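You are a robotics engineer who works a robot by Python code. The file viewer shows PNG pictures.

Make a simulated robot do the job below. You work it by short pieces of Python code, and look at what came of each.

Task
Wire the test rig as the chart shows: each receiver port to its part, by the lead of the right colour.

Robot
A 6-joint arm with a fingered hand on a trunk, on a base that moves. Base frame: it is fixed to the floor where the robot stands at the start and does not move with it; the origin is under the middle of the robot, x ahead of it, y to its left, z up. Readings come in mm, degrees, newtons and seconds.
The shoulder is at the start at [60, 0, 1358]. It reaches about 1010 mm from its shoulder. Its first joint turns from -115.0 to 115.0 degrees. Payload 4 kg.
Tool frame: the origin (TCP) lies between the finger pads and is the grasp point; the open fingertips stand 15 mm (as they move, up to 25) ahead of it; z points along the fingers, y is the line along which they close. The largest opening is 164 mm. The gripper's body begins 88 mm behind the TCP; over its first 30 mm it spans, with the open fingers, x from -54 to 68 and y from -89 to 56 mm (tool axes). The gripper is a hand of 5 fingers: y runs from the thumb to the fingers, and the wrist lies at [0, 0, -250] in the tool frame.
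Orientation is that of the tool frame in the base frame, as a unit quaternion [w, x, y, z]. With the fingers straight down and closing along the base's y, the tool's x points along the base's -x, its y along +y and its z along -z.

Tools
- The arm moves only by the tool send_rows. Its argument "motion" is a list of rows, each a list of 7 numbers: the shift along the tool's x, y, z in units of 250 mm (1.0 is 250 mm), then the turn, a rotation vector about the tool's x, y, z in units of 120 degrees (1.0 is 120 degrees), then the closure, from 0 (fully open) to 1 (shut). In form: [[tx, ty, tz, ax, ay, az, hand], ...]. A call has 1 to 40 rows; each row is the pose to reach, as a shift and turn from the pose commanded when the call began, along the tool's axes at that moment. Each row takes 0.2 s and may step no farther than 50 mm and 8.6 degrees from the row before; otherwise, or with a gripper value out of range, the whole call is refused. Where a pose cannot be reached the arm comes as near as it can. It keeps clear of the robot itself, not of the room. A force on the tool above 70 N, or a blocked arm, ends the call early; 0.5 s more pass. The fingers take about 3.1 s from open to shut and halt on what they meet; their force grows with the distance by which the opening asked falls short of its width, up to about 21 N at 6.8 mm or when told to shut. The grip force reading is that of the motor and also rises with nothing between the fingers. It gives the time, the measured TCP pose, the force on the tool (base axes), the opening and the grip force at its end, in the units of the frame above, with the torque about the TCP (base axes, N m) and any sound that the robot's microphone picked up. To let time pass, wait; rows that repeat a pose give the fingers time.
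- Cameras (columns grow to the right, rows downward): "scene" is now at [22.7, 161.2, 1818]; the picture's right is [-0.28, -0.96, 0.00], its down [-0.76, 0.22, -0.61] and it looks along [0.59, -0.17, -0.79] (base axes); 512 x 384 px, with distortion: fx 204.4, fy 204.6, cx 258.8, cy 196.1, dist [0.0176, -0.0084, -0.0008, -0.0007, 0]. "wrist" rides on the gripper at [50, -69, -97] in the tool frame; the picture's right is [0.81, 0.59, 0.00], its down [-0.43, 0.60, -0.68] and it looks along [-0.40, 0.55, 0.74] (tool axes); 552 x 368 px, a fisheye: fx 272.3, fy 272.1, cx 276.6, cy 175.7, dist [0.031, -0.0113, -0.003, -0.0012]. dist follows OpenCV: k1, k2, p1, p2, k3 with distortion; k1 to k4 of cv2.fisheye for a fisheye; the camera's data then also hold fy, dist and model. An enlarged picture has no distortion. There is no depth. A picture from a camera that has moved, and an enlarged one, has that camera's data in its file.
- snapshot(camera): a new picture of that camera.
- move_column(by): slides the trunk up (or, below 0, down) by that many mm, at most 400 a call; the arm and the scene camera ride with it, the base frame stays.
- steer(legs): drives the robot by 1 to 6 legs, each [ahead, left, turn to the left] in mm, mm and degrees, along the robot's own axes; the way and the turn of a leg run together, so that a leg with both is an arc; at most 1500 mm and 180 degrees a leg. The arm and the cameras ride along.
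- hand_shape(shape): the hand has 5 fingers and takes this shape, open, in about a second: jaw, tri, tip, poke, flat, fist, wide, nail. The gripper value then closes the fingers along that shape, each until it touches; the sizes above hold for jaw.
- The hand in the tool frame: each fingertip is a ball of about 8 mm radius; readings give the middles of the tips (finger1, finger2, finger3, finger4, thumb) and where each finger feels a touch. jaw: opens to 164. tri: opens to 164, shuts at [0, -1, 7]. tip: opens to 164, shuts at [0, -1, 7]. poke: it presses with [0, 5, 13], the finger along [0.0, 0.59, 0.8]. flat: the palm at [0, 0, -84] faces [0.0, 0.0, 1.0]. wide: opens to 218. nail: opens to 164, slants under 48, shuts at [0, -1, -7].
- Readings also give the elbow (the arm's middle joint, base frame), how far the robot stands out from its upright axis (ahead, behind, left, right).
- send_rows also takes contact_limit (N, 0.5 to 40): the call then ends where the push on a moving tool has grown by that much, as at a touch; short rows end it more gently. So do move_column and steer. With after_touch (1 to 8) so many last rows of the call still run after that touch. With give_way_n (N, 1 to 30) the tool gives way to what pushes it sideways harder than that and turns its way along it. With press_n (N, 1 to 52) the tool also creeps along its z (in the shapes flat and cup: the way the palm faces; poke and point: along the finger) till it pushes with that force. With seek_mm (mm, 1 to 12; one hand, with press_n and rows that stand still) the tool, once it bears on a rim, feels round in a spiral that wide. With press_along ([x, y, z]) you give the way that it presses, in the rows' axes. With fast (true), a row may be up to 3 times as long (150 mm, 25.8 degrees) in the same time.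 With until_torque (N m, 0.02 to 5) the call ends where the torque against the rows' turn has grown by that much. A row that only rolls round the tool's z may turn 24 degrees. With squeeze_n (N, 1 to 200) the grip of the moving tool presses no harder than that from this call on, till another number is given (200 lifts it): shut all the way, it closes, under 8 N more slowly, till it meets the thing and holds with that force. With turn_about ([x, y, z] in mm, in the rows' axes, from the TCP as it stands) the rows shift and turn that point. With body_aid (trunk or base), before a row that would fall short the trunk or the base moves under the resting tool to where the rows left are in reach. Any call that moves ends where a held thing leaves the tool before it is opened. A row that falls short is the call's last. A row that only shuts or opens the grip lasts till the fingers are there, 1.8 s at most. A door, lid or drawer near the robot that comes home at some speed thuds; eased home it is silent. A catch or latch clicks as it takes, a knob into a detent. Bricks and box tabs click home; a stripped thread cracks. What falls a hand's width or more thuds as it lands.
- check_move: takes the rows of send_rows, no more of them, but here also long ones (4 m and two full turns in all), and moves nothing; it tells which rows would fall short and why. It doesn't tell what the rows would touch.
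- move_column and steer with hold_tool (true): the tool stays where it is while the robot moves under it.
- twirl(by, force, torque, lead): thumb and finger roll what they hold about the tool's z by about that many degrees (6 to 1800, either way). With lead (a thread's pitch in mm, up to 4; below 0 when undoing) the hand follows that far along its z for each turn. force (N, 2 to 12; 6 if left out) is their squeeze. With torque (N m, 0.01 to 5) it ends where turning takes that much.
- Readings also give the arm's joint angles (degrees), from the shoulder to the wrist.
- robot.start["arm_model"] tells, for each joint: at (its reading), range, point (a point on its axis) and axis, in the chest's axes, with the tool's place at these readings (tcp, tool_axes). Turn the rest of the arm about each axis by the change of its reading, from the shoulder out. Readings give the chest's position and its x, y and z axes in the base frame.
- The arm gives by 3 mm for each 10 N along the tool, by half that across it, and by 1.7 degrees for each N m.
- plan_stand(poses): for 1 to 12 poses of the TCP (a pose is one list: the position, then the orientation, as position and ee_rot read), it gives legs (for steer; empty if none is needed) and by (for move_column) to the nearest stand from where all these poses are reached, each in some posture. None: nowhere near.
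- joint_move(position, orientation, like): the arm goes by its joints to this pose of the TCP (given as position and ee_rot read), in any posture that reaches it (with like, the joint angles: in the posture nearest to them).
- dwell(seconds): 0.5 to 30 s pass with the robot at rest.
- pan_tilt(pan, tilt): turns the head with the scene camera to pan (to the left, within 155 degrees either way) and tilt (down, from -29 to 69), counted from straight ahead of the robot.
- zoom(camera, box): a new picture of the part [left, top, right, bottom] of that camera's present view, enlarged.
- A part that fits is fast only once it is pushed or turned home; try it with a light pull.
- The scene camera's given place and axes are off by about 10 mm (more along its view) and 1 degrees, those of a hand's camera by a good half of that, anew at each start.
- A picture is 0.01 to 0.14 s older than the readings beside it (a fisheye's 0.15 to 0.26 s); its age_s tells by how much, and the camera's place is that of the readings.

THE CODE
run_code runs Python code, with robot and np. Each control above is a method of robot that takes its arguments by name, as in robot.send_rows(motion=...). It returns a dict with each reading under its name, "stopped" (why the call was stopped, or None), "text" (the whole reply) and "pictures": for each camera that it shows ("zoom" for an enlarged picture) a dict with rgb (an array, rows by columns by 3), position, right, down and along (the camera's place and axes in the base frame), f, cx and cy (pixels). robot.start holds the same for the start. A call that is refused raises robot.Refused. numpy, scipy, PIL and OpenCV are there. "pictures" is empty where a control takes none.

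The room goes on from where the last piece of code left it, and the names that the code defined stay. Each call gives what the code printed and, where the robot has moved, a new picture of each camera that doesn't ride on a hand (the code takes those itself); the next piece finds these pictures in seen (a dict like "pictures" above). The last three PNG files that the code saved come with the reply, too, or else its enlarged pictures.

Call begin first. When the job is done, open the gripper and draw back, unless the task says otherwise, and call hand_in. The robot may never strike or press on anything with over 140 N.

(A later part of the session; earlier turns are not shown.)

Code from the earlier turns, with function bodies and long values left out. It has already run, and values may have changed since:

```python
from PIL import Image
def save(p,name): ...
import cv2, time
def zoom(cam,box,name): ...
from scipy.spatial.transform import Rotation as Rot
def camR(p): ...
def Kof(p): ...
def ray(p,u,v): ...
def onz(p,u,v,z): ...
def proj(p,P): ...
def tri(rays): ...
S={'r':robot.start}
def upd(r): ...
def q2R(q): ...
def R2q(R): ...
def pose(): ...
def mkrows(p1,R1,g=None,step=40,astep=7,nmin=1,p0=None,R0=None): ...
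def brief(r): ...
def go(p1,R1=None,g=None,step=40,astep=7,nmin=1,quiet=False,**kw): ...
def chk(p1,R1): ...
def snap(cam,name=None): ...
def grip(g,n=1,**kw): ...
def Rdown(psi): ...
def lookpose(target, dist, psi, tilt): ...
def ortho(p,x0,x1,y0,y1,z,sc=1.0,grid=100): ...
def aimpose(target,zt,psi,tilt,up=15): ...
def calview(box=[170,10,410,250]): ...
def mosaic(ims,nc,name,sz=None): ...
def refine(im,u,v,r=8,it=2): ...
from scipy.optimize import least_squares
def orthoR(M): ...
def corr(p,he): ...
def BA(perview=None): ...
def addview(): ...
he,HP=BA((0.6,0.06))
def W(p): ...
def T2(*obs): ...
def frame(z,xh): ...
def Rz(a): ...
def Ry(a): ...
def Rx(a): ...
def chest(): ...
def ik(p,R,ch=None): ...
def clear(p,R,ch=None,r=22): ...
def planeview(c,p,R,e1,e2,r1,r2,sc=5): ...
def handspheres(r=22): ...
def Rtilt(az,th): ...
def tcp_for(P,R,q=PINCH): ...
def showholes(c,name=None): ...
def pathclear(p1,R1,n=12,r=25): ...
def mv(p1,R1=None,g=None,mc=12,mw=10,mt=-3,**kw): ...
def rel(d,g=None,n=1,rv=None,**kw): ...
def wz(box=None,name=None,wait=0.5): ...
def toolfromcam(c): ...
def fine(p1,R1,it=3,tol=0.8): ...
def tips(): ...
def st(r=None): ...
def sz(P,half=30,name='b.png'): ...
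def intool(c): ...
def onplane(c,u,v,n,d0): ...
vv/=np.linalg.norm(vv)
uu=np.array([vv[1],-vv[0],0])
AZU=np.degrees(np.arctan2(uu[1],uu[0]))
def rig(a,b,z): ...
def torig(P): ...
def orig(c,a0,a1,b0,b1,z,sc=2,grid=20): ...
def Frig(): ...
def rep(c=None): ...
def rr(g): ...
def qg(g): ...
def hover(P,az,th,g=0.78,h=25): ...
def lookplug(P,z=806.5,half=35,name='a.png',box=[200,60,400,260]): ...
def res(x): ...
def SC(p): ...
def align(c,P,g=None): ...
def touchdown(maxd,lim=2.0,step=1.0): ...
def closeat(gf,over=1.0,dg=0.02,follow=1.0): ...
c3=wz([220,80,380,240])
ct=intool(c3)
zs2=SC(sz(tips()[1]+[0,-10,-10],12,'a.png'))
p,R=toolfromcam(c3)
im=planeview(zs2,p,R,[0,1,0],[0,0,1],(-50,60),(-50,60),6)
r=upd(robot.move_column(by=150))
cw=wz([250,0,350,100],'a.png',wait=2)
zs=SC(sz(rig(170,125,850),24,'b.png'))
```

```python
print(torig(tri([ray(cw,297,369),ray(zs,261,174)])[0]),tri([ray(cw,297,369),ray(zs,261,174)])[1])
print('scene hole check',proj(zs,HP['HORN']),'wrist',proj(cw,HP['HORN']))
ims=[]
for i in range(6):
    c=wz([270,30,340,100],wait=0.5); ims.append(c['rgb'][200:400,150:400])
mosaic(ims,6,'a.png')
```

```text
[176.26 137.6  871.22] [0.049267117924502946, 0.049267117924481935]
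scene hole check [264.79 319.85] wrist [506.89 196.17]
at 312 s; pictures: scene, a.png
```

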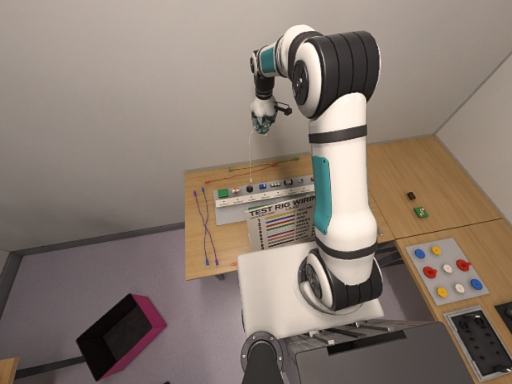

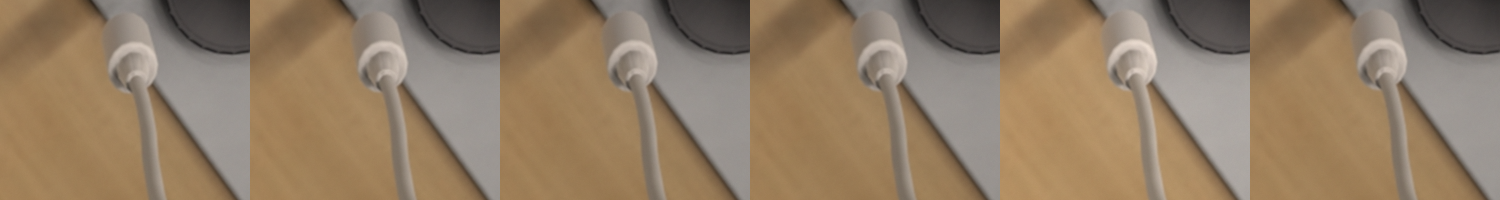

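```python
rel(uu*-90.3+vv*14.3+[0,0,3],n=20); upd(robot.dwell(seconds=4))
def two(P,hw=35,hs_=10):
    c=W(snap('wrist')); u,v=proj(c,P); u=int(np.clip(u,hw,551-hw)); v=int(np.clip(v,hw,367-hw))
    cw=wz([u-hw,v-hw,u+hw,v+hw],wait=0); zs=SC(sz(P,hs_,'b.png'))
    a=showholes(cw); b=showholes(zs); b=np.vstack([b,np.zeros((552-b.shape[0],b.shape[1],3),np.uint8)])
    Image.fromarray(np.hstack([a,b])).save('a.png'); import os; os.remove('b.png'); return cw,zs
cw,zs=two(HP['HORN']+[0,0,20])
```

```text
at 324 s; pictures: scene, a.png
```

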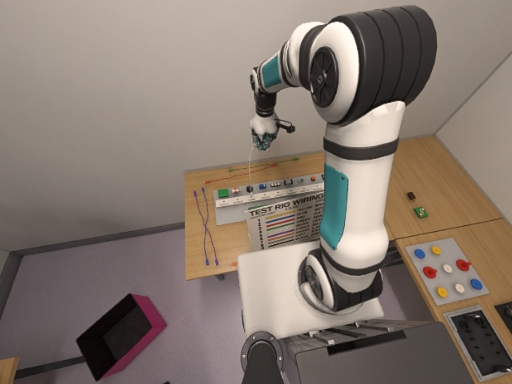

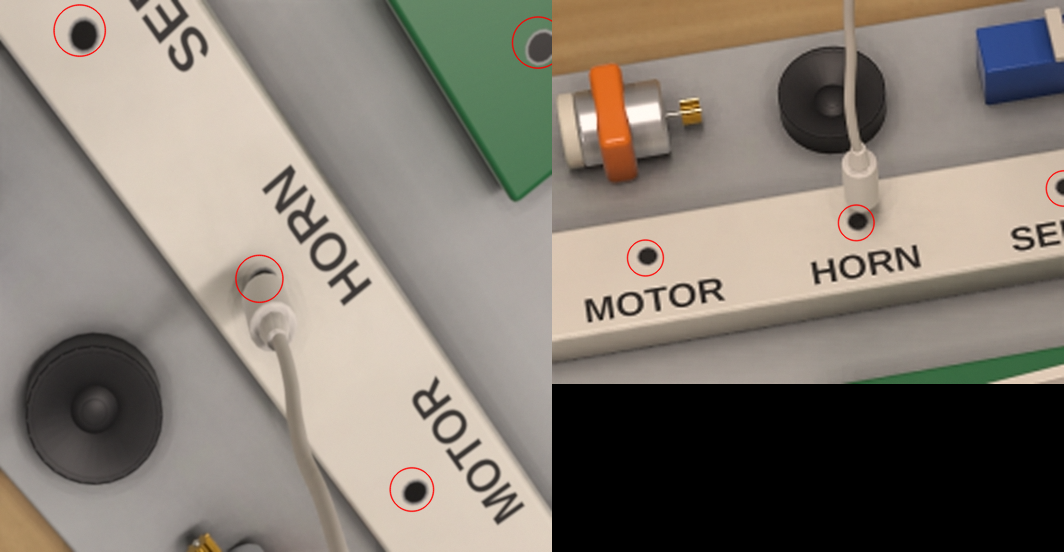

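```python
def fixcam(c,ks,prior=1.0):
    # shift the camera so that the named holes match
    ob=[]
    for k in ks:
        d=(HP[k]-c['position'])@c['along']; rad=3.3*c['f']/d; uv=refine(c['rgb'],*proj(c,HP[k]),r=int(rad*1.6+3),it=4)
        if uv: ob.append((HP[k],uv,c['f']/d))
    def res(x):
        q=dict(c); q['position']=c['position']+x
        return np.concatenate([(proj(q,P)-uv)/s_/0.15 for P,uv,s_ in ob]+[x/prior])
    x=least_squares(res,np.zeros(3)).x; q=dict(c); q['position']=c['position']+x; q['shift']=x; return q
def perp(d):
    e=np.cross(d,[0.3,0.5,0.81]); e/=np.linalg.norm(e); return e,np.cross(d,e)
def drawplug(im,c,F,d,col=(255,0,0)):
    # F front face centre, d direction of the pin
    d=np.array(d,float)/np.linalg.norm(d); e1,e2=perp(d); t=np.linspace(0,2*np.pi,40)[:,None]; ring=np.cos(t)*e1+np.sin(t)*e2
    def hull(P): 
        h=cv2.convexHull((proj(c,P)*16).astype(np.int32)); cv2.polylines(im,[h],True,col,1,cv2.LINE_AA,4)
    hull(np.vstack([F+7*ring,F-24*d+7*ring]))
    hull(np.vstack([F+3*ring]+[F+d*(7+3*np.sin(a))+3*np.cos(a)*ring for a in np.linspace(0,1.57,6)]))
    hull(np.vstack([F-24*d+4.4*ring,F-33*d+2.9*ring]))
    return im
cw2=fixcam(cw,['SERVO','MOTOR']); zs2=fixcam(zs,['MOTOR','HORN']); print(cw2['shift'],zs2['shift'])
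Pr,e=tri([ray(cw2,272,327),ray(zs2,308,160)]); print(torig(Pr),e)
def over2(F,d):
    a=drawplug(cw2['rgb'].copy(),cw2,F,d); b=drawplug(zs2['rgb'].copy(),zs2,F,d)
    u,v=proj(cw2,F-12*np.array(d)).astype(int); a=a[max(0,v-80):v+80,max(0,u-80):u+80]; u,v=proj(zs2,F-12*np.array(d)).astype(int); b=b[max(0,v-80):v+80,max(0,u-80):u+80]
    mosaic([a,b],2,'a.png',(560,560))
over2(Pr-[0,0,24],[0,0,-1])
```

```text
[ 0.5  -1.4   0.26] [-0.58  0.83 -0.35]
[ 85.42 149.81 868.03] [0.2591183327190447, 0.2591183327190219]
at 324 s; pictures: a.png
```

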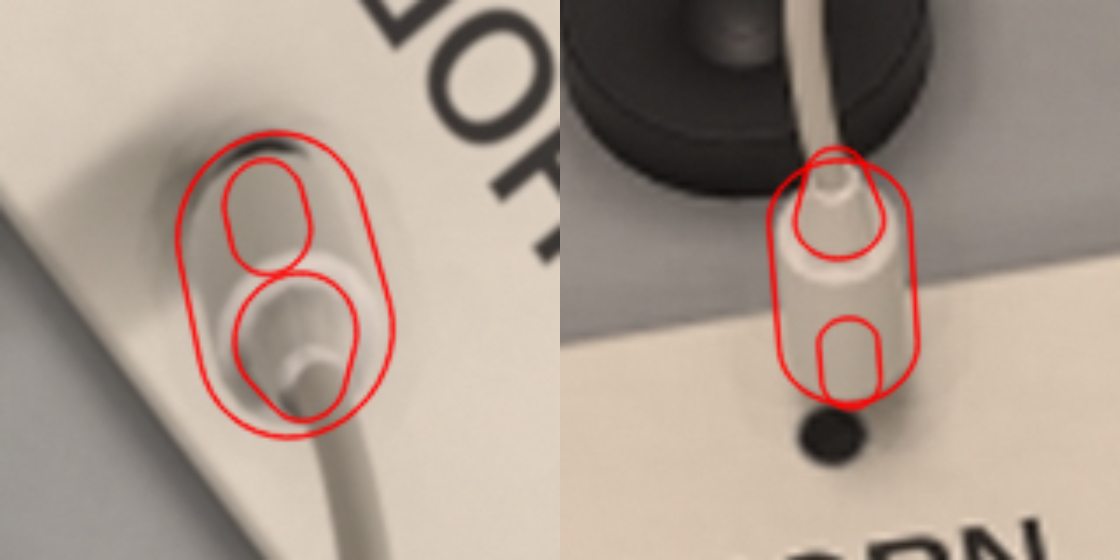

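```python
def drawplug(im,c,F,d,col=(255,0,0)):
    d=np.array(d,float)/np.linalg.norm(d); e1,e2=perp(d); t=np.linspace(0,2*np.pi,40)[:,None]; ring=np.cos(t)*e1+np.sin(t)*e2
    def hull(P): 
        h=cv2.convexHull((proj(c,P)*16).astype(np.int32)); cv2.polylines(im,[h],True,col,1,cv2.LINE_AA,4)
    hull(np.vstack([F+6*ring,F-24*d+6*ring]))
    hull(np.vstack([F+2.5*ring]+[F+d*(7.5+2.5*np.sin(a))+2.5*np.cos(a)*ring for a in np.linspace(0,1.57,6)]))
    hull(np.vstack([F-24*d+3.8*ring,F-33*d+2.5*ring]))
    return im
rel(uu*0.5+vv*2.0+[0,0,-4],n=6); upd(robot.dwell(seconds=3))
cw,zs=two(HP['HORN']+[0,0,20]); cw2=fixcam(cw,['SERVO','MOTOR']); zs2=fixcam(zs,['MOTOR'])
over2(HP['HORN']+[0,0,14],[0,0,-1]); rep()
```

```text
tcp [  80.53   85.33 1218.5 ] F [0.34 0.13 0.4 ] f2/3 [ 5.1 10.1  7.5] [-5.6  9.5  7.4] touch None gap 0.0 ff 21.2
at 331 s; pictures: scene, a.png
```

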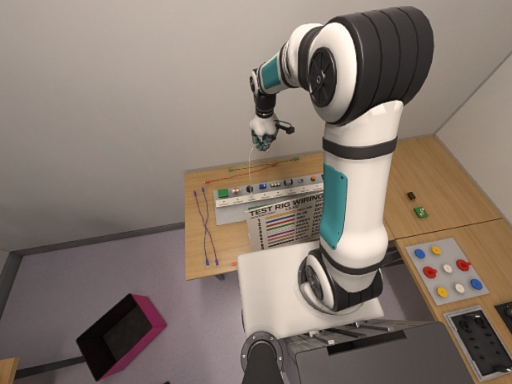

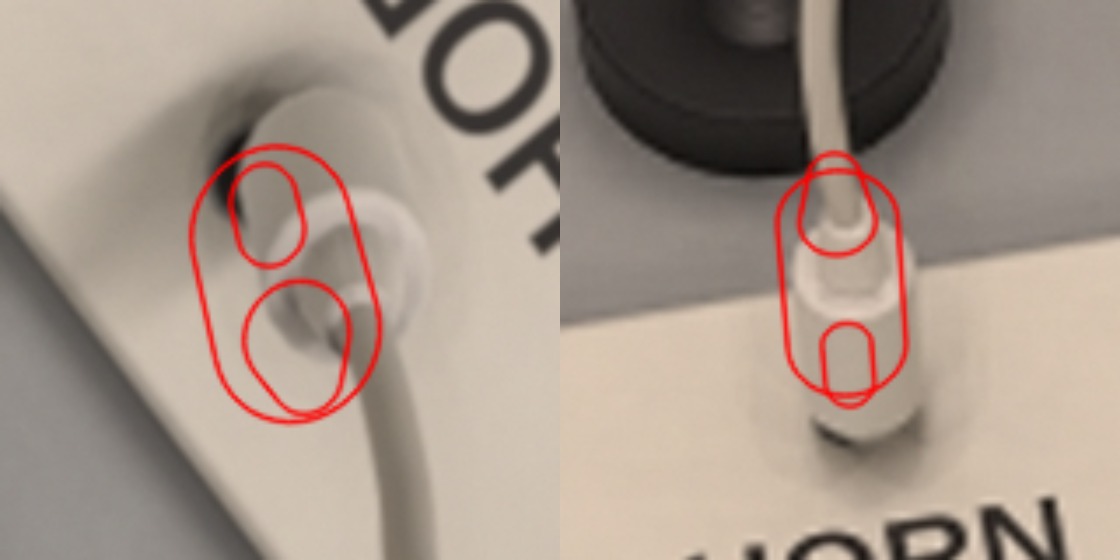

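```python
ims=[]
c=W(snap('wrist')); u,v=proj(c,HP['HORN']+[0,0,20]).astype(int)
for i in range(8):
    upd(robot.dwell(seconds=0.5+0.1*(i%3)))
    c=wz([u-18,v-18,u+18,v+18],wait=0); ims.append(c['rgb'])
mosaic(ims,4,'a.png',(276,276))
```

```text
at 340 s; pictures: scene, a.png
```

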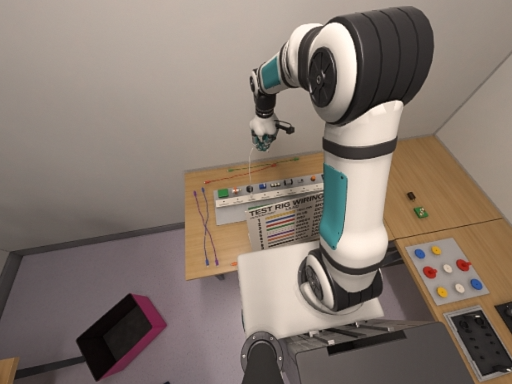

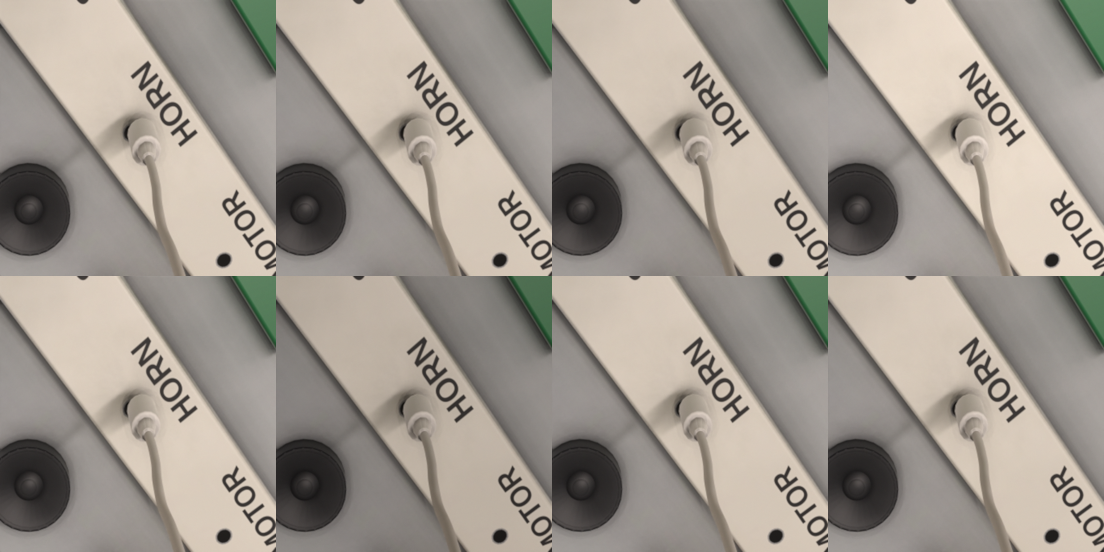

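```python
rel([0,0,6],n=4); upd(robot.dwell(seconds=12))
cw,zs=two(HP['HORN']+[0,0,20]); cw2=fixcam(cw,['SERVO','MOTOR']); zs2=fixcam(zs,['MOTOR'])
over2(HP['HORN']+[0,0,16],[0,0,-1]); rep()
```

```text
tcp [  81.25   86.7  1224.4 ] F [-0.5   0.52  0.3 ] f2/3 [ 5.1 10.1  7.5] [-4.4 10.6  6.6] touch None gap 0.0 ff 14.4
at 356 s; pictures: scene, a.png
```

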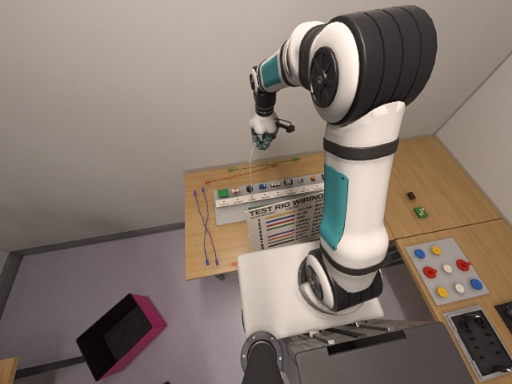

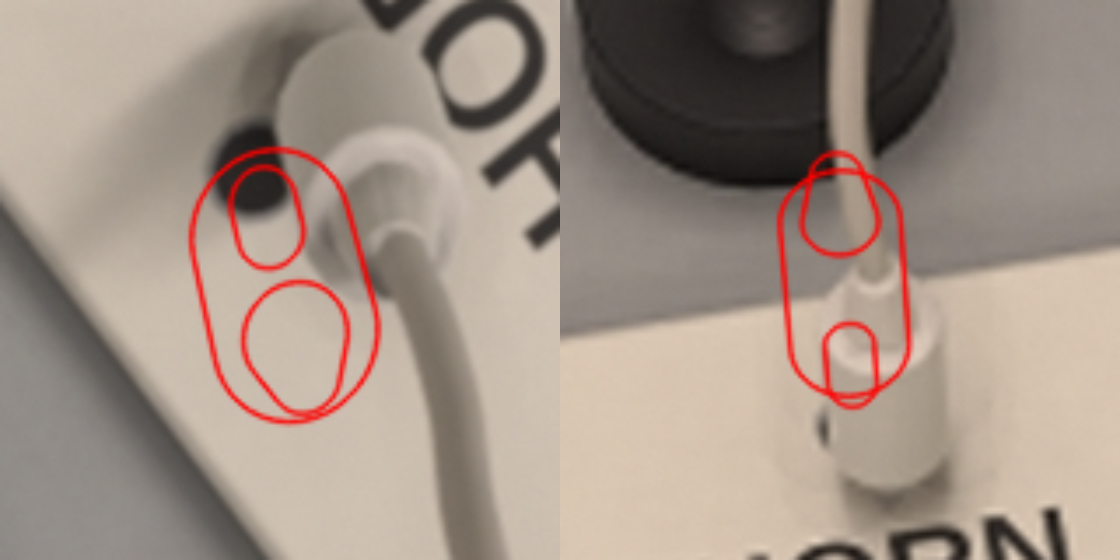

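```python
c=wz([220,80,380,240],'a.png'); st(); print(S['r']['text'])
zs=sz(rig(100,120,1030),100,'b.png')
```

```text
pos [712.1, 198.1, 1224.4] F [-0.8, 0.3, 0.1] gap 0.0 ff 21.0 
 tips [[5.7, 1.1, 10.3], [5.1, 10.1, 7.5], [-4.4, 10.6, 6.6], [-5.2, 1.1, 9.5], [-0.1, -7.1, 9.1]] 
 touch None 
t: 358.9
position: [712.1, 198.1, 1224.4]
ee_rot: [-0.001, -0.078, 0.997, -0.003]
wrist_force: [-0.8, 0.3, 0.1]
mean force: [0.07, -0.16, -0.47]
torque: [0.0, 0.03, -0.01]
finger_gap: 0.0
finger_force: 21.0
shape: jaw
fingertips: [[5.7, 1.1, 10.3], [5.1, 10.1, 7.5], [-4.4, 10.6, 6.6], [-5.2, 1.1, 9.5], [-0.1, -7.1, 9.1]]
joint angles: [-6.9, 22.1, 0.0, 103.9, -0.2, 54.1, -79.7]
elbow: [379.9, 82.8, 1685.4]
trunk travel left (down, up): [-901.0, 89.0]
robot x, y, heading: [162.1, 12.2, 12.1]
stands out: [635.0, 346.0, 308.0, 308.0]
chest position: [162.3, 15.6, 1371.2]
chest axes: [[0.9776, 0.2107, -0.0015], [-0.2107, 0.9776, -0.0011], [0.0012, 0.0014, 1.0]]
head pan, tilt: [-10.1, 60.0]
at 360 s; pictures: scene, a.png, b.png
```

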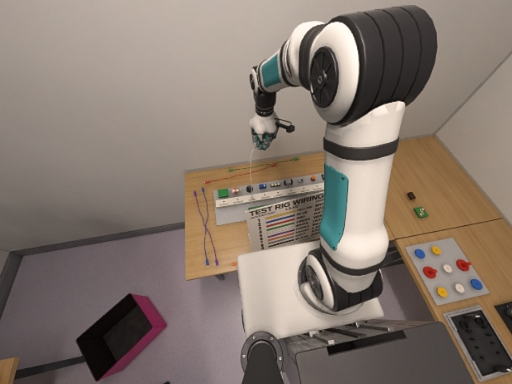

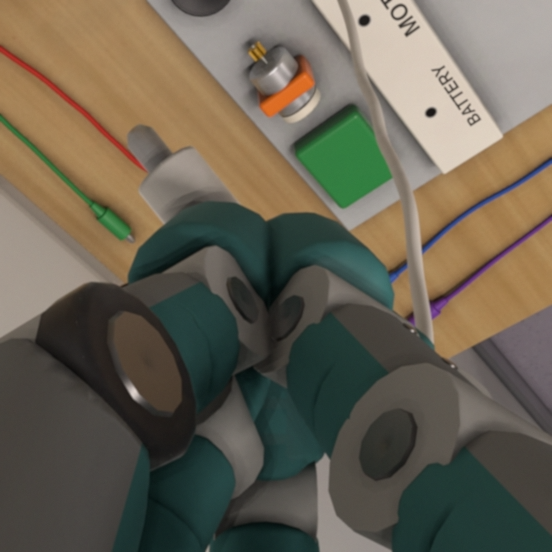

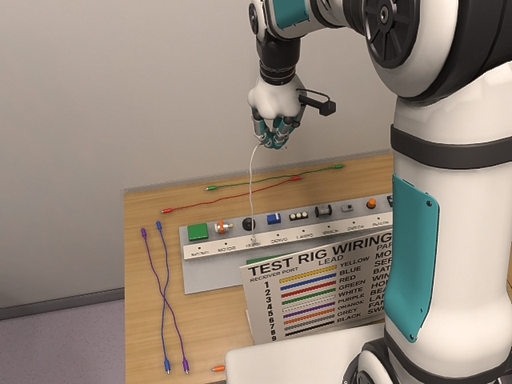

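```python
C0,h0=chest()
TIPQ=np.array([0,-18.5,45.])
for k in ['HORN','5','9','1','FAN','BATTERY']:
  for sz_ in (1220,1320):
    ch=(np.array([C0[0],C0[1],sz_]),h0); out=[]
    for az in range(-120,121,30):
        R=Rtilt(AZU+az,-38); c_=clear(HP[k]-[0,0,10]-R@TIPQ,R,ch,r=8)
        out.append(f"{az}:"+('--' if c_ is None else f"m{c_['m']:.0f} c{c_['chart']:.0f}"))
    print(k,sz_,' | '.join(out))
```

```text
HORN 1220 -120:m20 c47 | -90:m30 c106 | -60:m16 c146 | -30:m-0 c124 | 0:m-10 c94 | 30:m-9 c97 | 60:m2 c133 | 90:m18 c122 | 120:m30 c78
HORN 1320 -120:m8 c56 | -90:m23 c117 | -60:m19 c160 | -30:m2 c148 | 0:m-10 c99 | 30:m-9 c103 | 60:m4 c148 | 90:m22 c136 | 120:m22 c89
5 1220 -120:m11 c-41 | -90:m18 c28 | -60:m14 c91 | -30:m4 c100 | 0:m-6 c103 | 30:m7 c101 | 60:m16 c97 | 90:m17 c56 | 120:m7 c-16
5 1320 -120:m-1 c-38 | -90:m12 c35 | -60:m11 c95 | -30:m2 c100 | 0:m-6 c103 | 30:m5 c101 | 60:m12 c97 | 90:m10 c64 | 120:m-6 c-11
9 1220 -120:m22 c19 | -90:m19 c48 | -60:m7 c76 | -30:m-4 c90 | 0:m3 c92 | 30:m12 c91 | 60:m22 c86 | 90:m18 c46 | 120:m2 c-28
9 1320 -120:m14 c22 | -90:m16 c57 | -60:m8 c84 | -30:m-4 c90 | 0:m2 c92 | 30:m13 c91 | 60:m17 c86 | 90:m8 c55 | 120:m-6 c-23
1 1220 -120:m3 c-27 | -90:m17 c43 | -60:m19 c106 | -30:m12 c112 | 0:m-1 c114 | 30:m-1 c113 | 60:m11 c109 | 90:m19 c88 | 120:m18 c42
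1 1320 -120:m-6 c-22 | -90:m8 c52 | -60:m14 c107 | -30:m10 c112 | 0:m-1 c114 | 30:m-2 c113 | 60:m10 c109 | 90:m14 c98 | 120:m8 c49
FAN 1220 -120:m17 c113 | -90:m-8 c79 | -60:-- | -30:-- | 0:-- | 30:m-3 c80 | 60:m21 c128 | 90:m41 c94 | 120:m25 c31
FAN 1320 -120:m19 c122 | -90:-- | -60:-- | -30:-- | 0:-- | 30:m-6 c56 | 60:m23 c139 | 90:m33 c103 | 120:m12 c38
BATTERY 1220 -120:m22 c57 | -90:m37 c114 | -60:m20 c149 | -30:m-1 c102 | 0:m-23 c1 | 30:-- | 60:m-19 c32 | 90:m3 c127 | 120:m23 c154
BATTERY 1320 -120:m9 c66 | -90:m29 c126 | -60:m23 c164 | -30:m-0 c111 | 0:-- | 30:-- | 60:-- | 90:m4 c139 | 120:m26 c166
at 360 s; pictures: none, as the robot has not moved
```

```python
R=pose()[1]
mv(rig(215,95,1240),R,step=20)
mv(rig(215,240,1225),R,step=25)
r=upd(robot.move_column(by=-50))
mv(rig(205,190,1140),R,step=15)
r=upd(robot.move_column(by=-70))
RH=Rtilt(AZU-60,-38)
mv(rig(150,110,980),Rtilt(AZU-70,-15),step=20,astep=5)
mv(HP['HORN']+[0,0,25]-RH@TIPQ,RH,step=20,astep=5)
c=wz([200,40,380,220],'a.png'); zs=SC(sz(HP['HORN']+[0,0,30],40,'b.png')); rep()
```

```text
tcp [ 94.25 140.66 898.4 ] F [ 0.7   0.35 -0.1 ] f2/3 [4.5 9.6 6.5] [-5.2 12.7  7.7] touch None gap 0.0 ff 4.9
at 376 s; pictures: scene, a.png, b.png
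```

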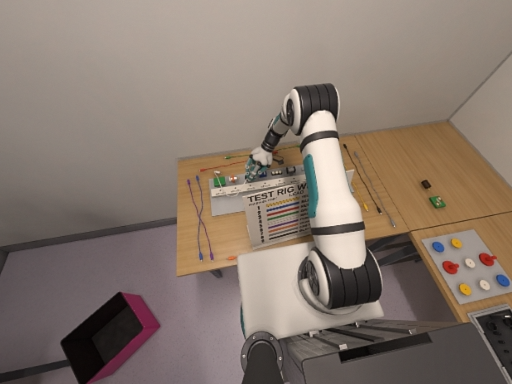

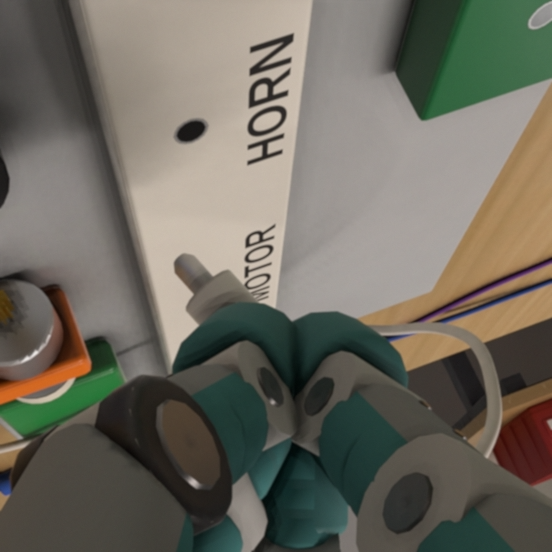

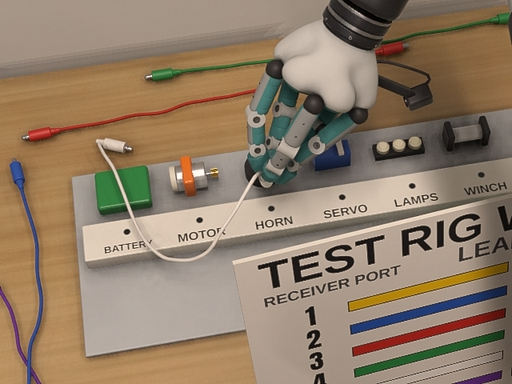

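```python
c=wz([240,105,300,165],'a.png',wait=0); ct=intool(c); print(c['f'])
```

```text
2059.2
at 378 s; pictures: a.png
```

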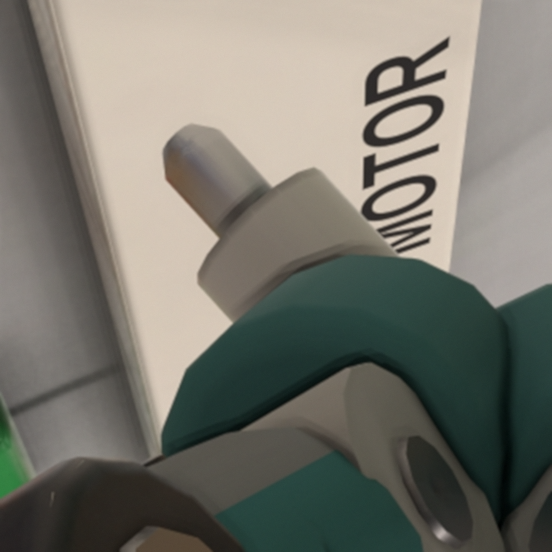

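```python
def fitplug(ct,body,rim,pin,tip,F0,d0,PL=7.5,prior=None):
    rb=[ray(ct,*u) for u in body]; rr_=[ray(ct,*u) for u in rim]; rp=[ray(ct,*u) for u in pin]; rt=[ray(ct,*u) for u in tip]
    d0=np.array(d0,float)/np.linalg.norm(d0); e1,e2=perp(d0)
    def un(x): d=d0+x[3]*e1+x[4]*e2; return x[:3],d/np.linalg.norm(d)
    def ld(o,r,F,d): n=np.cross(r,d); return abs((o-F)@n)/np.linalg.norm(n)
    def res(x):
        F,d=un(x); o=[ld(*r,F,d)-6 for r in rb]+[ld(*r,F,d)-x[6] for r in rp]
        o+=[np.linalg.norm(a+b*((F-a)@d)/(b@d)-F)-6 for a,b in rr_]
        o+=[np.linalg.norm(np.cross(F+x[5]*d-a,b))-x[6] for a,b in rt]
        return np.array(o+[(x[5]-PL)*0.05,(x[6]-2.5)*0.2])
    s=least_squares(res,[*F0,0,0,PL,2.5]); F,d=un(s.x); print('F',F,'d',d,'PL,r',s.x[5:],'rms',s.fun.std().round(3)); return F,d
Ft,dt=fitplug(ct,[(199,284),(215,303),(232,321),(318,168),(355,209),(394,254)],[(203,262),(219,238),(275,186),(300,172)],[(170,184),(195,211),(218,236),(222,131),(247,160),(271,187)],[(173,135),(165,150),(190,124)],[-6,-9,36],[-0.3,-0.6,0.75])
p,R=toolfromcam(c); print('dir in rig',(R@dt)@np.array([uu,vv,[0,0,1]]).T,'tip',torig(p+R@(Ft+10*dt)),'neck',Ft-33*dt)
Image.fromarray(drawplug(c['rgb'].copy(),ct,Ft,dt)).save('a.png')
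```

```text
F [ -7.1  -15.42  31.99] d [-0.26 -0.76  0.59] PL,r [6.91 2.66] rms 0.043
dir in rig [ 0.34 -0.08 -0.94] tip [100.42 150.59 853.87] neck [ 1.37  9.8  12.47]
at 378 s; pictures: a.png
```

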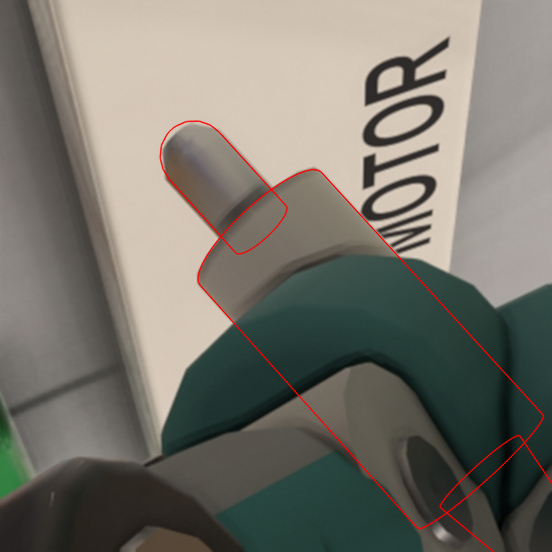

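```python
BOX={'rail':(58,102,-340,340,826),'recv':(-32,23,-178,178,826),'plate':(-36,182,-352,352,805),
'battery':(122,170,274,334,827),'motor':(125,167,192,260,848),'horn':(124,166,130,173,820),'servo':(133,158,54,97,839),'lamps':(135,156,-28,28,828),
'winch':(128,163,-102,-50,838),'switch':(135,156,-170,-133,828),'beacon':(132,160,-242,-214,836),'fan':(124,168,-326,-282,820)}
DONE={}
def rigclear(p,R,r=10,skip=()):
    hs=handspheres(r); P=torig(hs[:,:3]@R.T+p); ra=hs[:,3]; out=[]
    B=dict(BOX)
    for k in DONE:
        a,b,_=torig(HP[k]); B['plug'+k]=(a-6,a+6,b-6,b+6,858)
    for k,(a0,a1,b0,b1,z) in B.items():
        if k in skip: continue
        d=np.linalg.norm(np.maximum(0,np.stack([a0-P[:,0],b0-P[:,1],0*P[:,2]],1))+np.maximum(0,P-[a1,b1,z]),axis=1)-ra
        out.append((round(float(d.min()),1),k,int(d.argmin())))
    return sorted(out)[:3]
def upright(R,dt,frac):
    d=R@dt; ax=np.cross(d,[0,0,-1]); an=np.arcsin(np.linalg.norm(ax)); return Rot.from_rotvec(ax/np.linalg.norm(ax)*an*frac).as_matrix()@R
for fr in (0,0.4,0.7,1):
    R2=upright(R,dt,fr); p2=HP['HORN']-R2@Ft; print(fr,np.degrees(np.arccos(-R2[2,2])),rigclear(p2,R2),clear(p2,R2,r=8))
```

```text
0 37.99196857794789 [(14.7, 'rail', 24), (24.6, 'servo', 27), (35.7, 'plate', 24)] {'q': array([   1.,   65.,   81.,   36.,   62., -147.]), 'm': 18.6, 'chart': 149.0, 'wall': 146.0, 'table': 41.9}
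0.4 43.92165920983298 [(14.1, 'rail', 24), (16.5, 'servo', 27), (35.1, 'plate', 24)] {'q': array([   2.,   71.,   71.,   34.,   73., -141.]), 'm': 7.8, 'chart': 148.0, 'wall': 115.0, 'table': 41.5}
0.7 48.728630854344814 [(10.3, 'servo', 27), (13.4, 'rail', 24), (32.7, 'horn', 18)] {'q': array([   2.,   76.,   62.,   34.,   81., -137.]), 'm': -0.5, 'chart': 125.0, 'wall': 93.0, 'table': 40.9}
1 53.748627585584856 [(4.1, 'servo', 27), (12.4, 'rail', 24), (28.7, 'horn', 19)] {'q': array([   3.,   82.,   52.,   34.,   90., -132.]), 'm': -9.2, 'chart': 91.0, 'wall': 74.0, 'table': 39.9}
at 378 s; pictures: none, as the robot has not moved
```

```python
R2=upright(R,dt,0.4); tipq=Ft+9.5*dt
mv(HP['HORN']+[0,0,14]-R2@tipq,R2,astep=4); mv(HP['HORN']+[0,0,4]-R2@tipq,R2)
c=wz([235,95,305,165],wait=0.5); ct=intool(c); im=showholes(c); Image.fromarray(drawplug(im,ct,Ft,dt)).save('a.png'); rep()
```

```text
tcp [ 86.18 141.27 874.4 ] F [-0.27  0.16 -0.9 ] f2/3 [ 6.4 10.2  7.9] [-4.1 12.3  7.4] touch None gap 0.0 ff 5.0
at 383 s; pictures: scene, a.png
```

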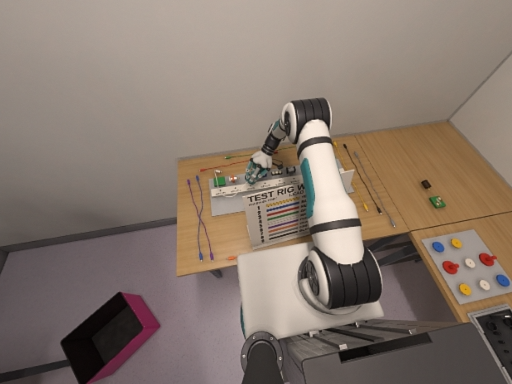

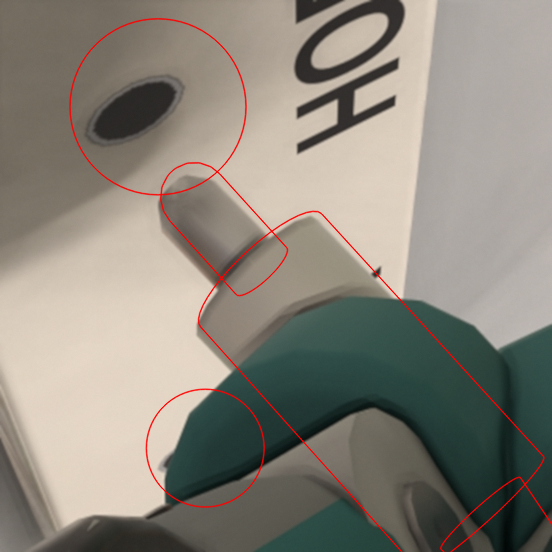

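```python
def reltip(c,k,huv,Fq,dq,duv=(0,0)):
    # tip position relative to the hole, with the camera shifted so the hole matches
    o,d=ray(c,*huv); w=HP[k]-o; sh=w-d*(w@d)
    p,R=toolfromcam(c); ct=intool(c); T=Fq+9.5*dq; uv=proj(ct,T)+duv; o2,d2=ray(ct,*uv); T=o2+d2*np.linalg.norm(T-o2)
    return p+sh+R@T-HP[k]
e=reltip(c,'HORN',(135,110),Ft,dt,(-6,9)); print(e)
rel([-e[0],-e[1],0],n=2)
c1=wz([235,95,305,165],wait=0.5)
r=rel([0,0,-e[2]-6],n=12,contact_limit=2.5); rep()
c2=wz([235,95,305,165],wait=0.5); rep()
mosaic([c1['rgb'],c2['rgb']],2,'a.png')
```

```text
[-0.59  2.82  5.26]
tcp [ 85.64 138.01 866.3 ] F [-0.21 -0.47  0.7 ] f2/3 [ 6.4 10.2  7.9] [-4.1 11.9  8. ] touch None gap 0.0 ff 4.4 stopped in row 10: the force on the tool changed by as much as was asked; the commanded pose now lies on the row's line, as far along as the tool got
tcp [ 85.64 138.01 866.3 ] F [ 0.25 -0.26  0.5 ] f2/3 [ 6.4 10.2  7.9] [-4.1 11.9  8. ] touch None gap 0.0 ff 4.8
at 390 s; pictures: scene, a.png
```

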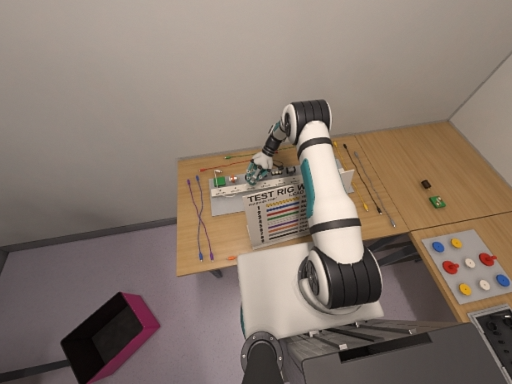

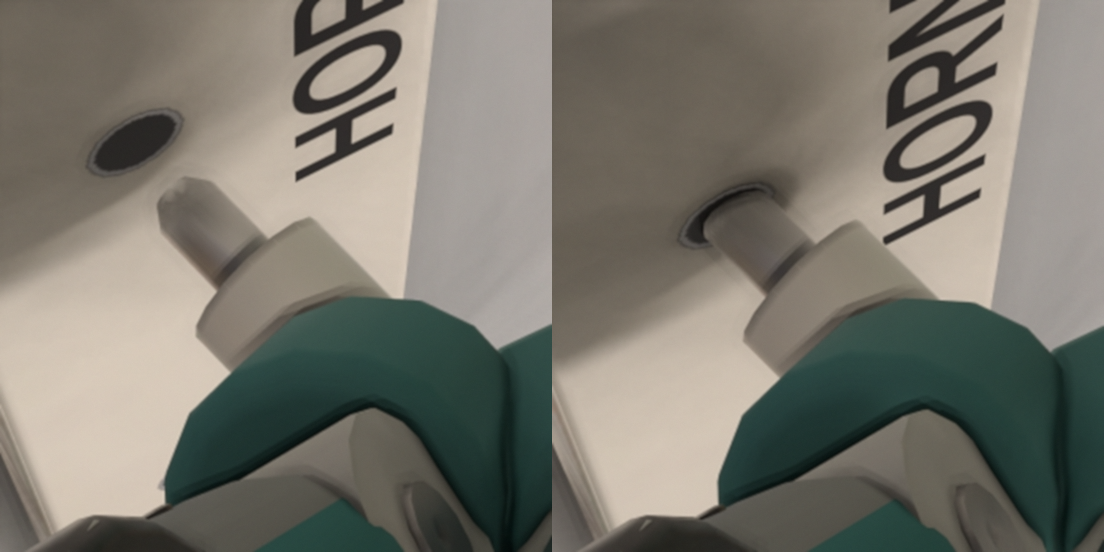

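```python
p,R=toolfromcam(c2); off=HP['HORN']-(p+R@(Ft-33*dt)); off[2]=0; print('neck offset',off)
ims=[]
for i in range(4):
    r=rel(off*0.2+[0,0,-2],n=3); c=wz([235,95,305,165],wait=0.5); rep(); print(S['r'].get('mean force'),[l for l in r['text'].split('\n') if 'sound' in l or 'click' in l]); ims.append(c['rgb'])
mosaic(ims,2,'a.png')
```

```text
neck offset [9.56 1.64 0.  ]
tcp [ 87.8  139.36 865.2 ] F [-1.48  1.16  5.8 ] f2/3 [ 6.4 10.2  7.9] [-4.2 13.2  7.6] touch [None, [3.9, 10.7, 12.7], None, None, None] gap 0.0 ff 4.9 
[-1.39, -0.15, 6.19] []
tcp [ 91.49 140.27 865.1 ] F [-2.28 -0.1   8.4 ] f2/3 [ 6.7 11.6  7.4] [-4.2 13.2  7.6] touch [None, [3.9, 11.3, 12.4], None, None, None] gap 0.0 ff 5.5 
[-1.68, 0.35, 8.75] []
tcp [ 92.81 138.84 864.7 ] F [-1.95  1.37 11.3 ] f2/3 [ 6.3 13.7  7.7] [-3.3 13.9  8.4] touch [None, [3.5, 13.0, 14.9], None, None, None] gap 0.0 ff 4.4 
[-2.1, 0.86, 12.05] []
tcp [ 94.62 139.14 865.8 ] F [-1.65  2.22 13.1 ] f2/3 [ 5.7 14.   9.2] [-3.3 13.9  8.4] touch [None, [4.4, 14.1, 14.9], None, None, None] gap 0.0 ff 4.9 
[-1.99, 1.32, 13.51] []
at 399 s; pictures: scene, a.png
```

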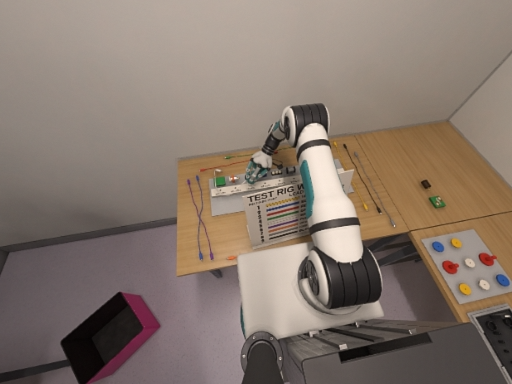

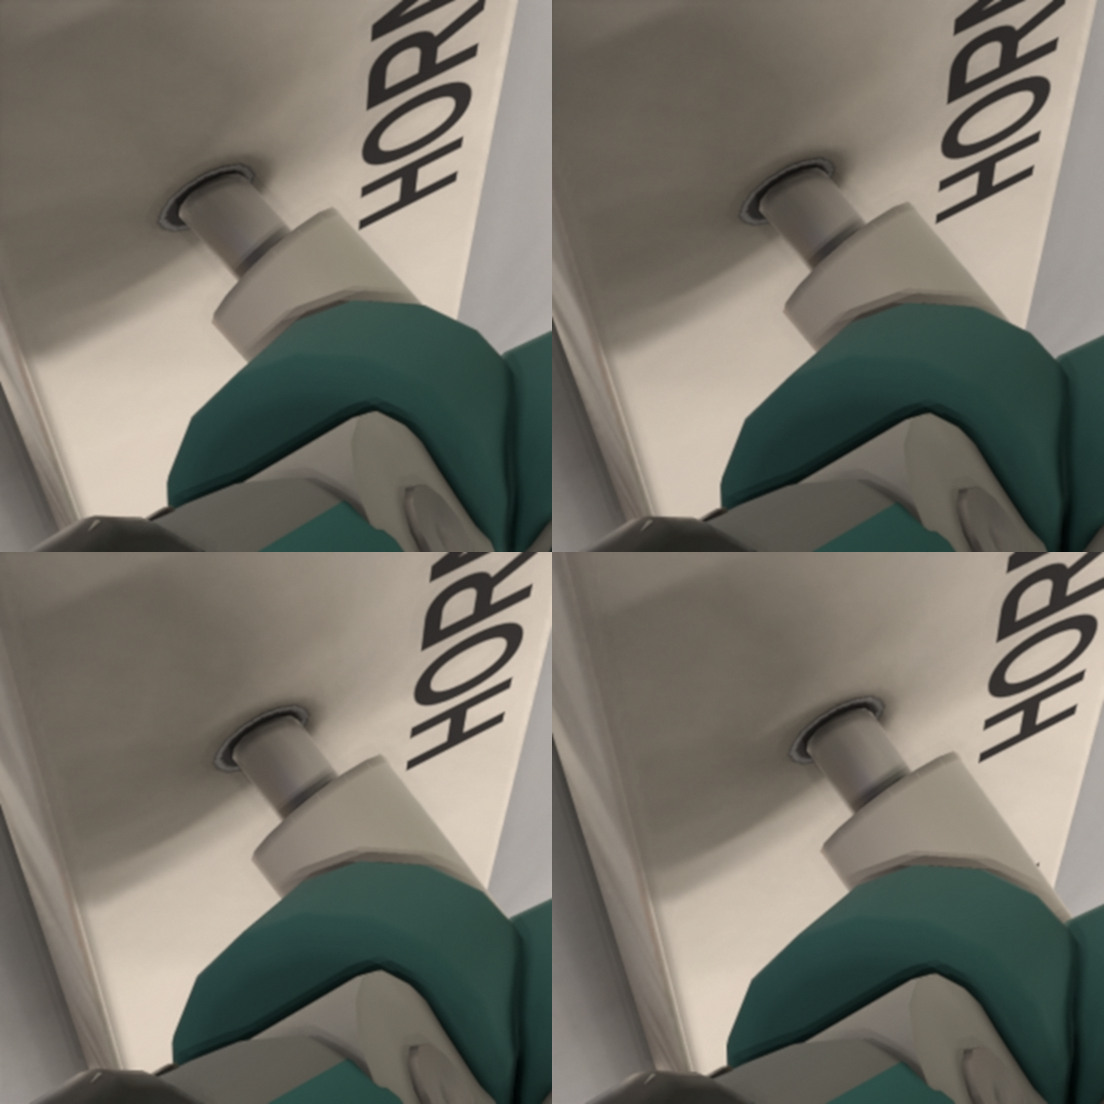

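```python
c=wz([245,105,305,165],'a.png',wait=0); ct=intool(c); print(S['r']['text'])
p,R=toolfromcam(c)
o,d=ray(c,0,0)
im=c['rgb'].copy(); drawplug(im,c,HP['HORN']+[0,0,7],[0,0,-1]); Image.fromarray(im).save('b.png')
zs=SC(sz(HP['HORN']+[0,0,20],14,'c.png'))
```

```text
t: 399.1
position: [713.5, 252.2, 865.8]
ee_rot: [-0.182, -0.324, 0.867, 0.332]
wrist_force: [-2.1, 1.8, 13.1]
mean force: [-1.99, 1.32, 13.51]
torque: [0.23, 0.22, 0.0]
finger_gap: 0.0
finger_force: 4.9
shape: jaw
fingertips: [[7.1, 2.0, 9.7], [5.7, 14.0, 9.2], [-3.3, 13.9, 8.4], [-4.7, 2.9, 9.3], [-0.1, -7.3, 9.3]]
touch: [-, [4.4, 14.1, 14.9], -, -, -]
joint angles: [2.1, 71.2, 0.0, 69.1, 34.4, 74.6, -141.1]
elbow: [559.8, 86.9, 1330.4]
trunk travel left (down, up): [-781.0, 209.0]
robot x, y, heading: [162.1, 12.2, 12.1]
stands out: [760.0, 346.0, 308.0, 308.0]
chest position: [162.9, 15.4, 1253.9]
chest axes: [[0.9775, 0.2107, -0.0011], [-0.2107, 0.9775, -0.0008], [0.0009, 0.001, 1.0]]
head pan, tilt: [-10.1, 60.0]
at 402 s; pictures: a.png, b.png, c.png
```

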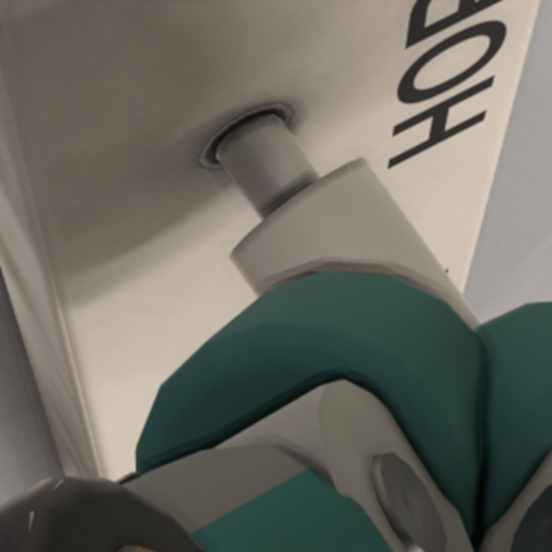

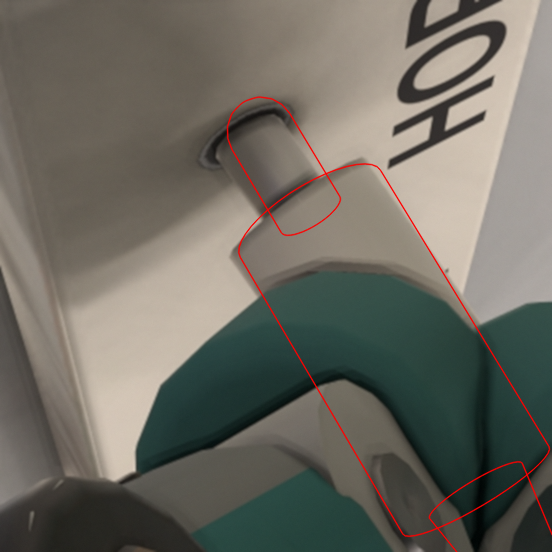

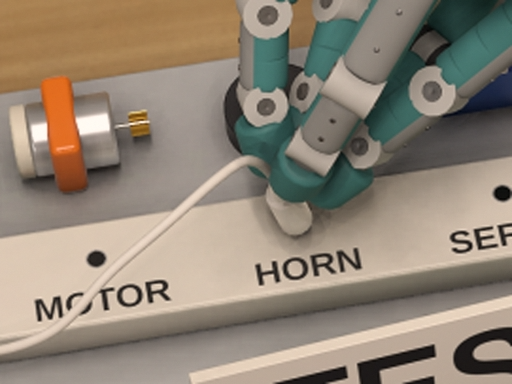

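```python
zs2=fixcam(zs,['MOTOR','SERVO'])
def shiftcam(c,k,huv):
    o,d=ray(c,*huv); w=HP[k]-o; q=dict(c); q['position']=c['position']+w-d*(w@d); return q
cs=shiftcam(c,'HORN',(246,136))
F1,d1=fitplug(cs,[(232,257),(245,278),(257,296),(364,159),(420,240),(475,322)],[(240,241),(262,219),(320,177),(345,163)],[(219,160),(240,189),(260,216),(285,122),(300,149),(317,175)],[],HP['HORN']+[0,0,7],[0,0,-1])
print(torig(F1),d1@np.array([uu,vv,[0,0,1]]).T)
a=drawplug(zs2['rgb'].copy(),zs2,F1,d1); drawplug(a,zs2,HP['HORN']+[0,0,7],[0,0,-1],(0,0,255)); Image.fromarray(cv2.resize(a[130:270,220:360],(700,700),interpolation=cv2.INTER_CUBIC)).save('a.png')
```

```text
F [701.4  263.09 832.35] d [ 0.14 -0.13 -0.98] PL,r [7.5  2.66] rms 0.094
[ 85.24 152.45 832.35] [ 0.11 -0.16 -0.98]
at 402 s; pictures: a.png
```

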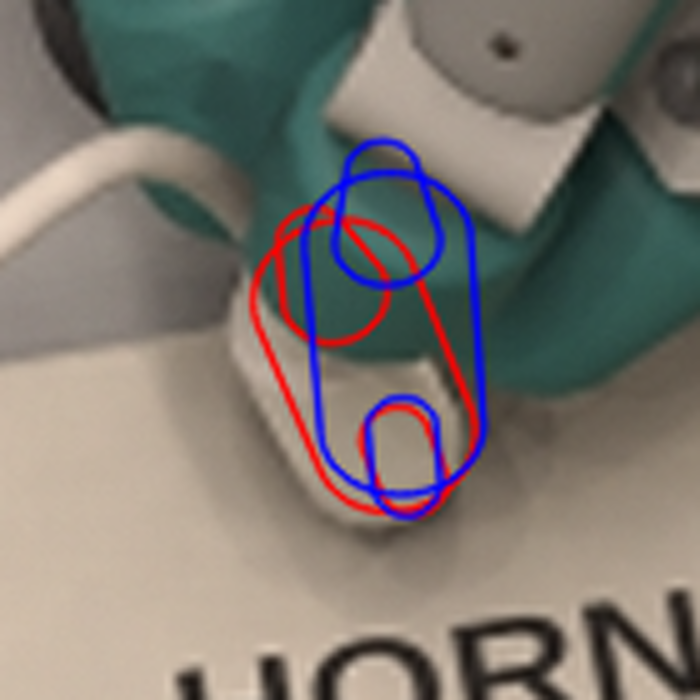

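```python
ims=[]
for da,db,dz in [(1,-3,2.5),(1,-3,0),(1,-2,0)]:
    r=rel(uu*da+vv*db+[0,0,dz],n=4); c=wz([235,95,305,165],wait=0.5); rep(); ims.append(c['rgb'])
zs=SC(sz(HP['HORN']+[0,0,20],10,'c.png'))
mosaic(ims,3,'a.png')
```

```text
tcp [ 94.72 136.45 863.8 ] F [-0.1   0.02  8.3 ] f2/3 [ 6.6 13.   8.8] [-3.3 13.9  8.4] touch None gap 0.0 ff 4.9 
tcp [ 94.85 133.86 863.9 ] F [-0.84 -0.53  7.4 ] f2/3 [ 6.3 13.2  8. ] [-3.3 13.9  8.4] touch [None, [4.6, 12.0, 12.7], None, None, None] gap 0.0 ff 4.6 
tcp [ 99.25 130.19 863.8 ] F [-1.1  -0.78  8.9 ] f2/3 [ 6.3 13.2  8. ] [-3.3 13.9  8.4] touch [None, [3.6, 11.7, 14.2], None, None, None] gap 0.0 ff 5.1
at 411 s; pictures: scene, c.png, a.png
```

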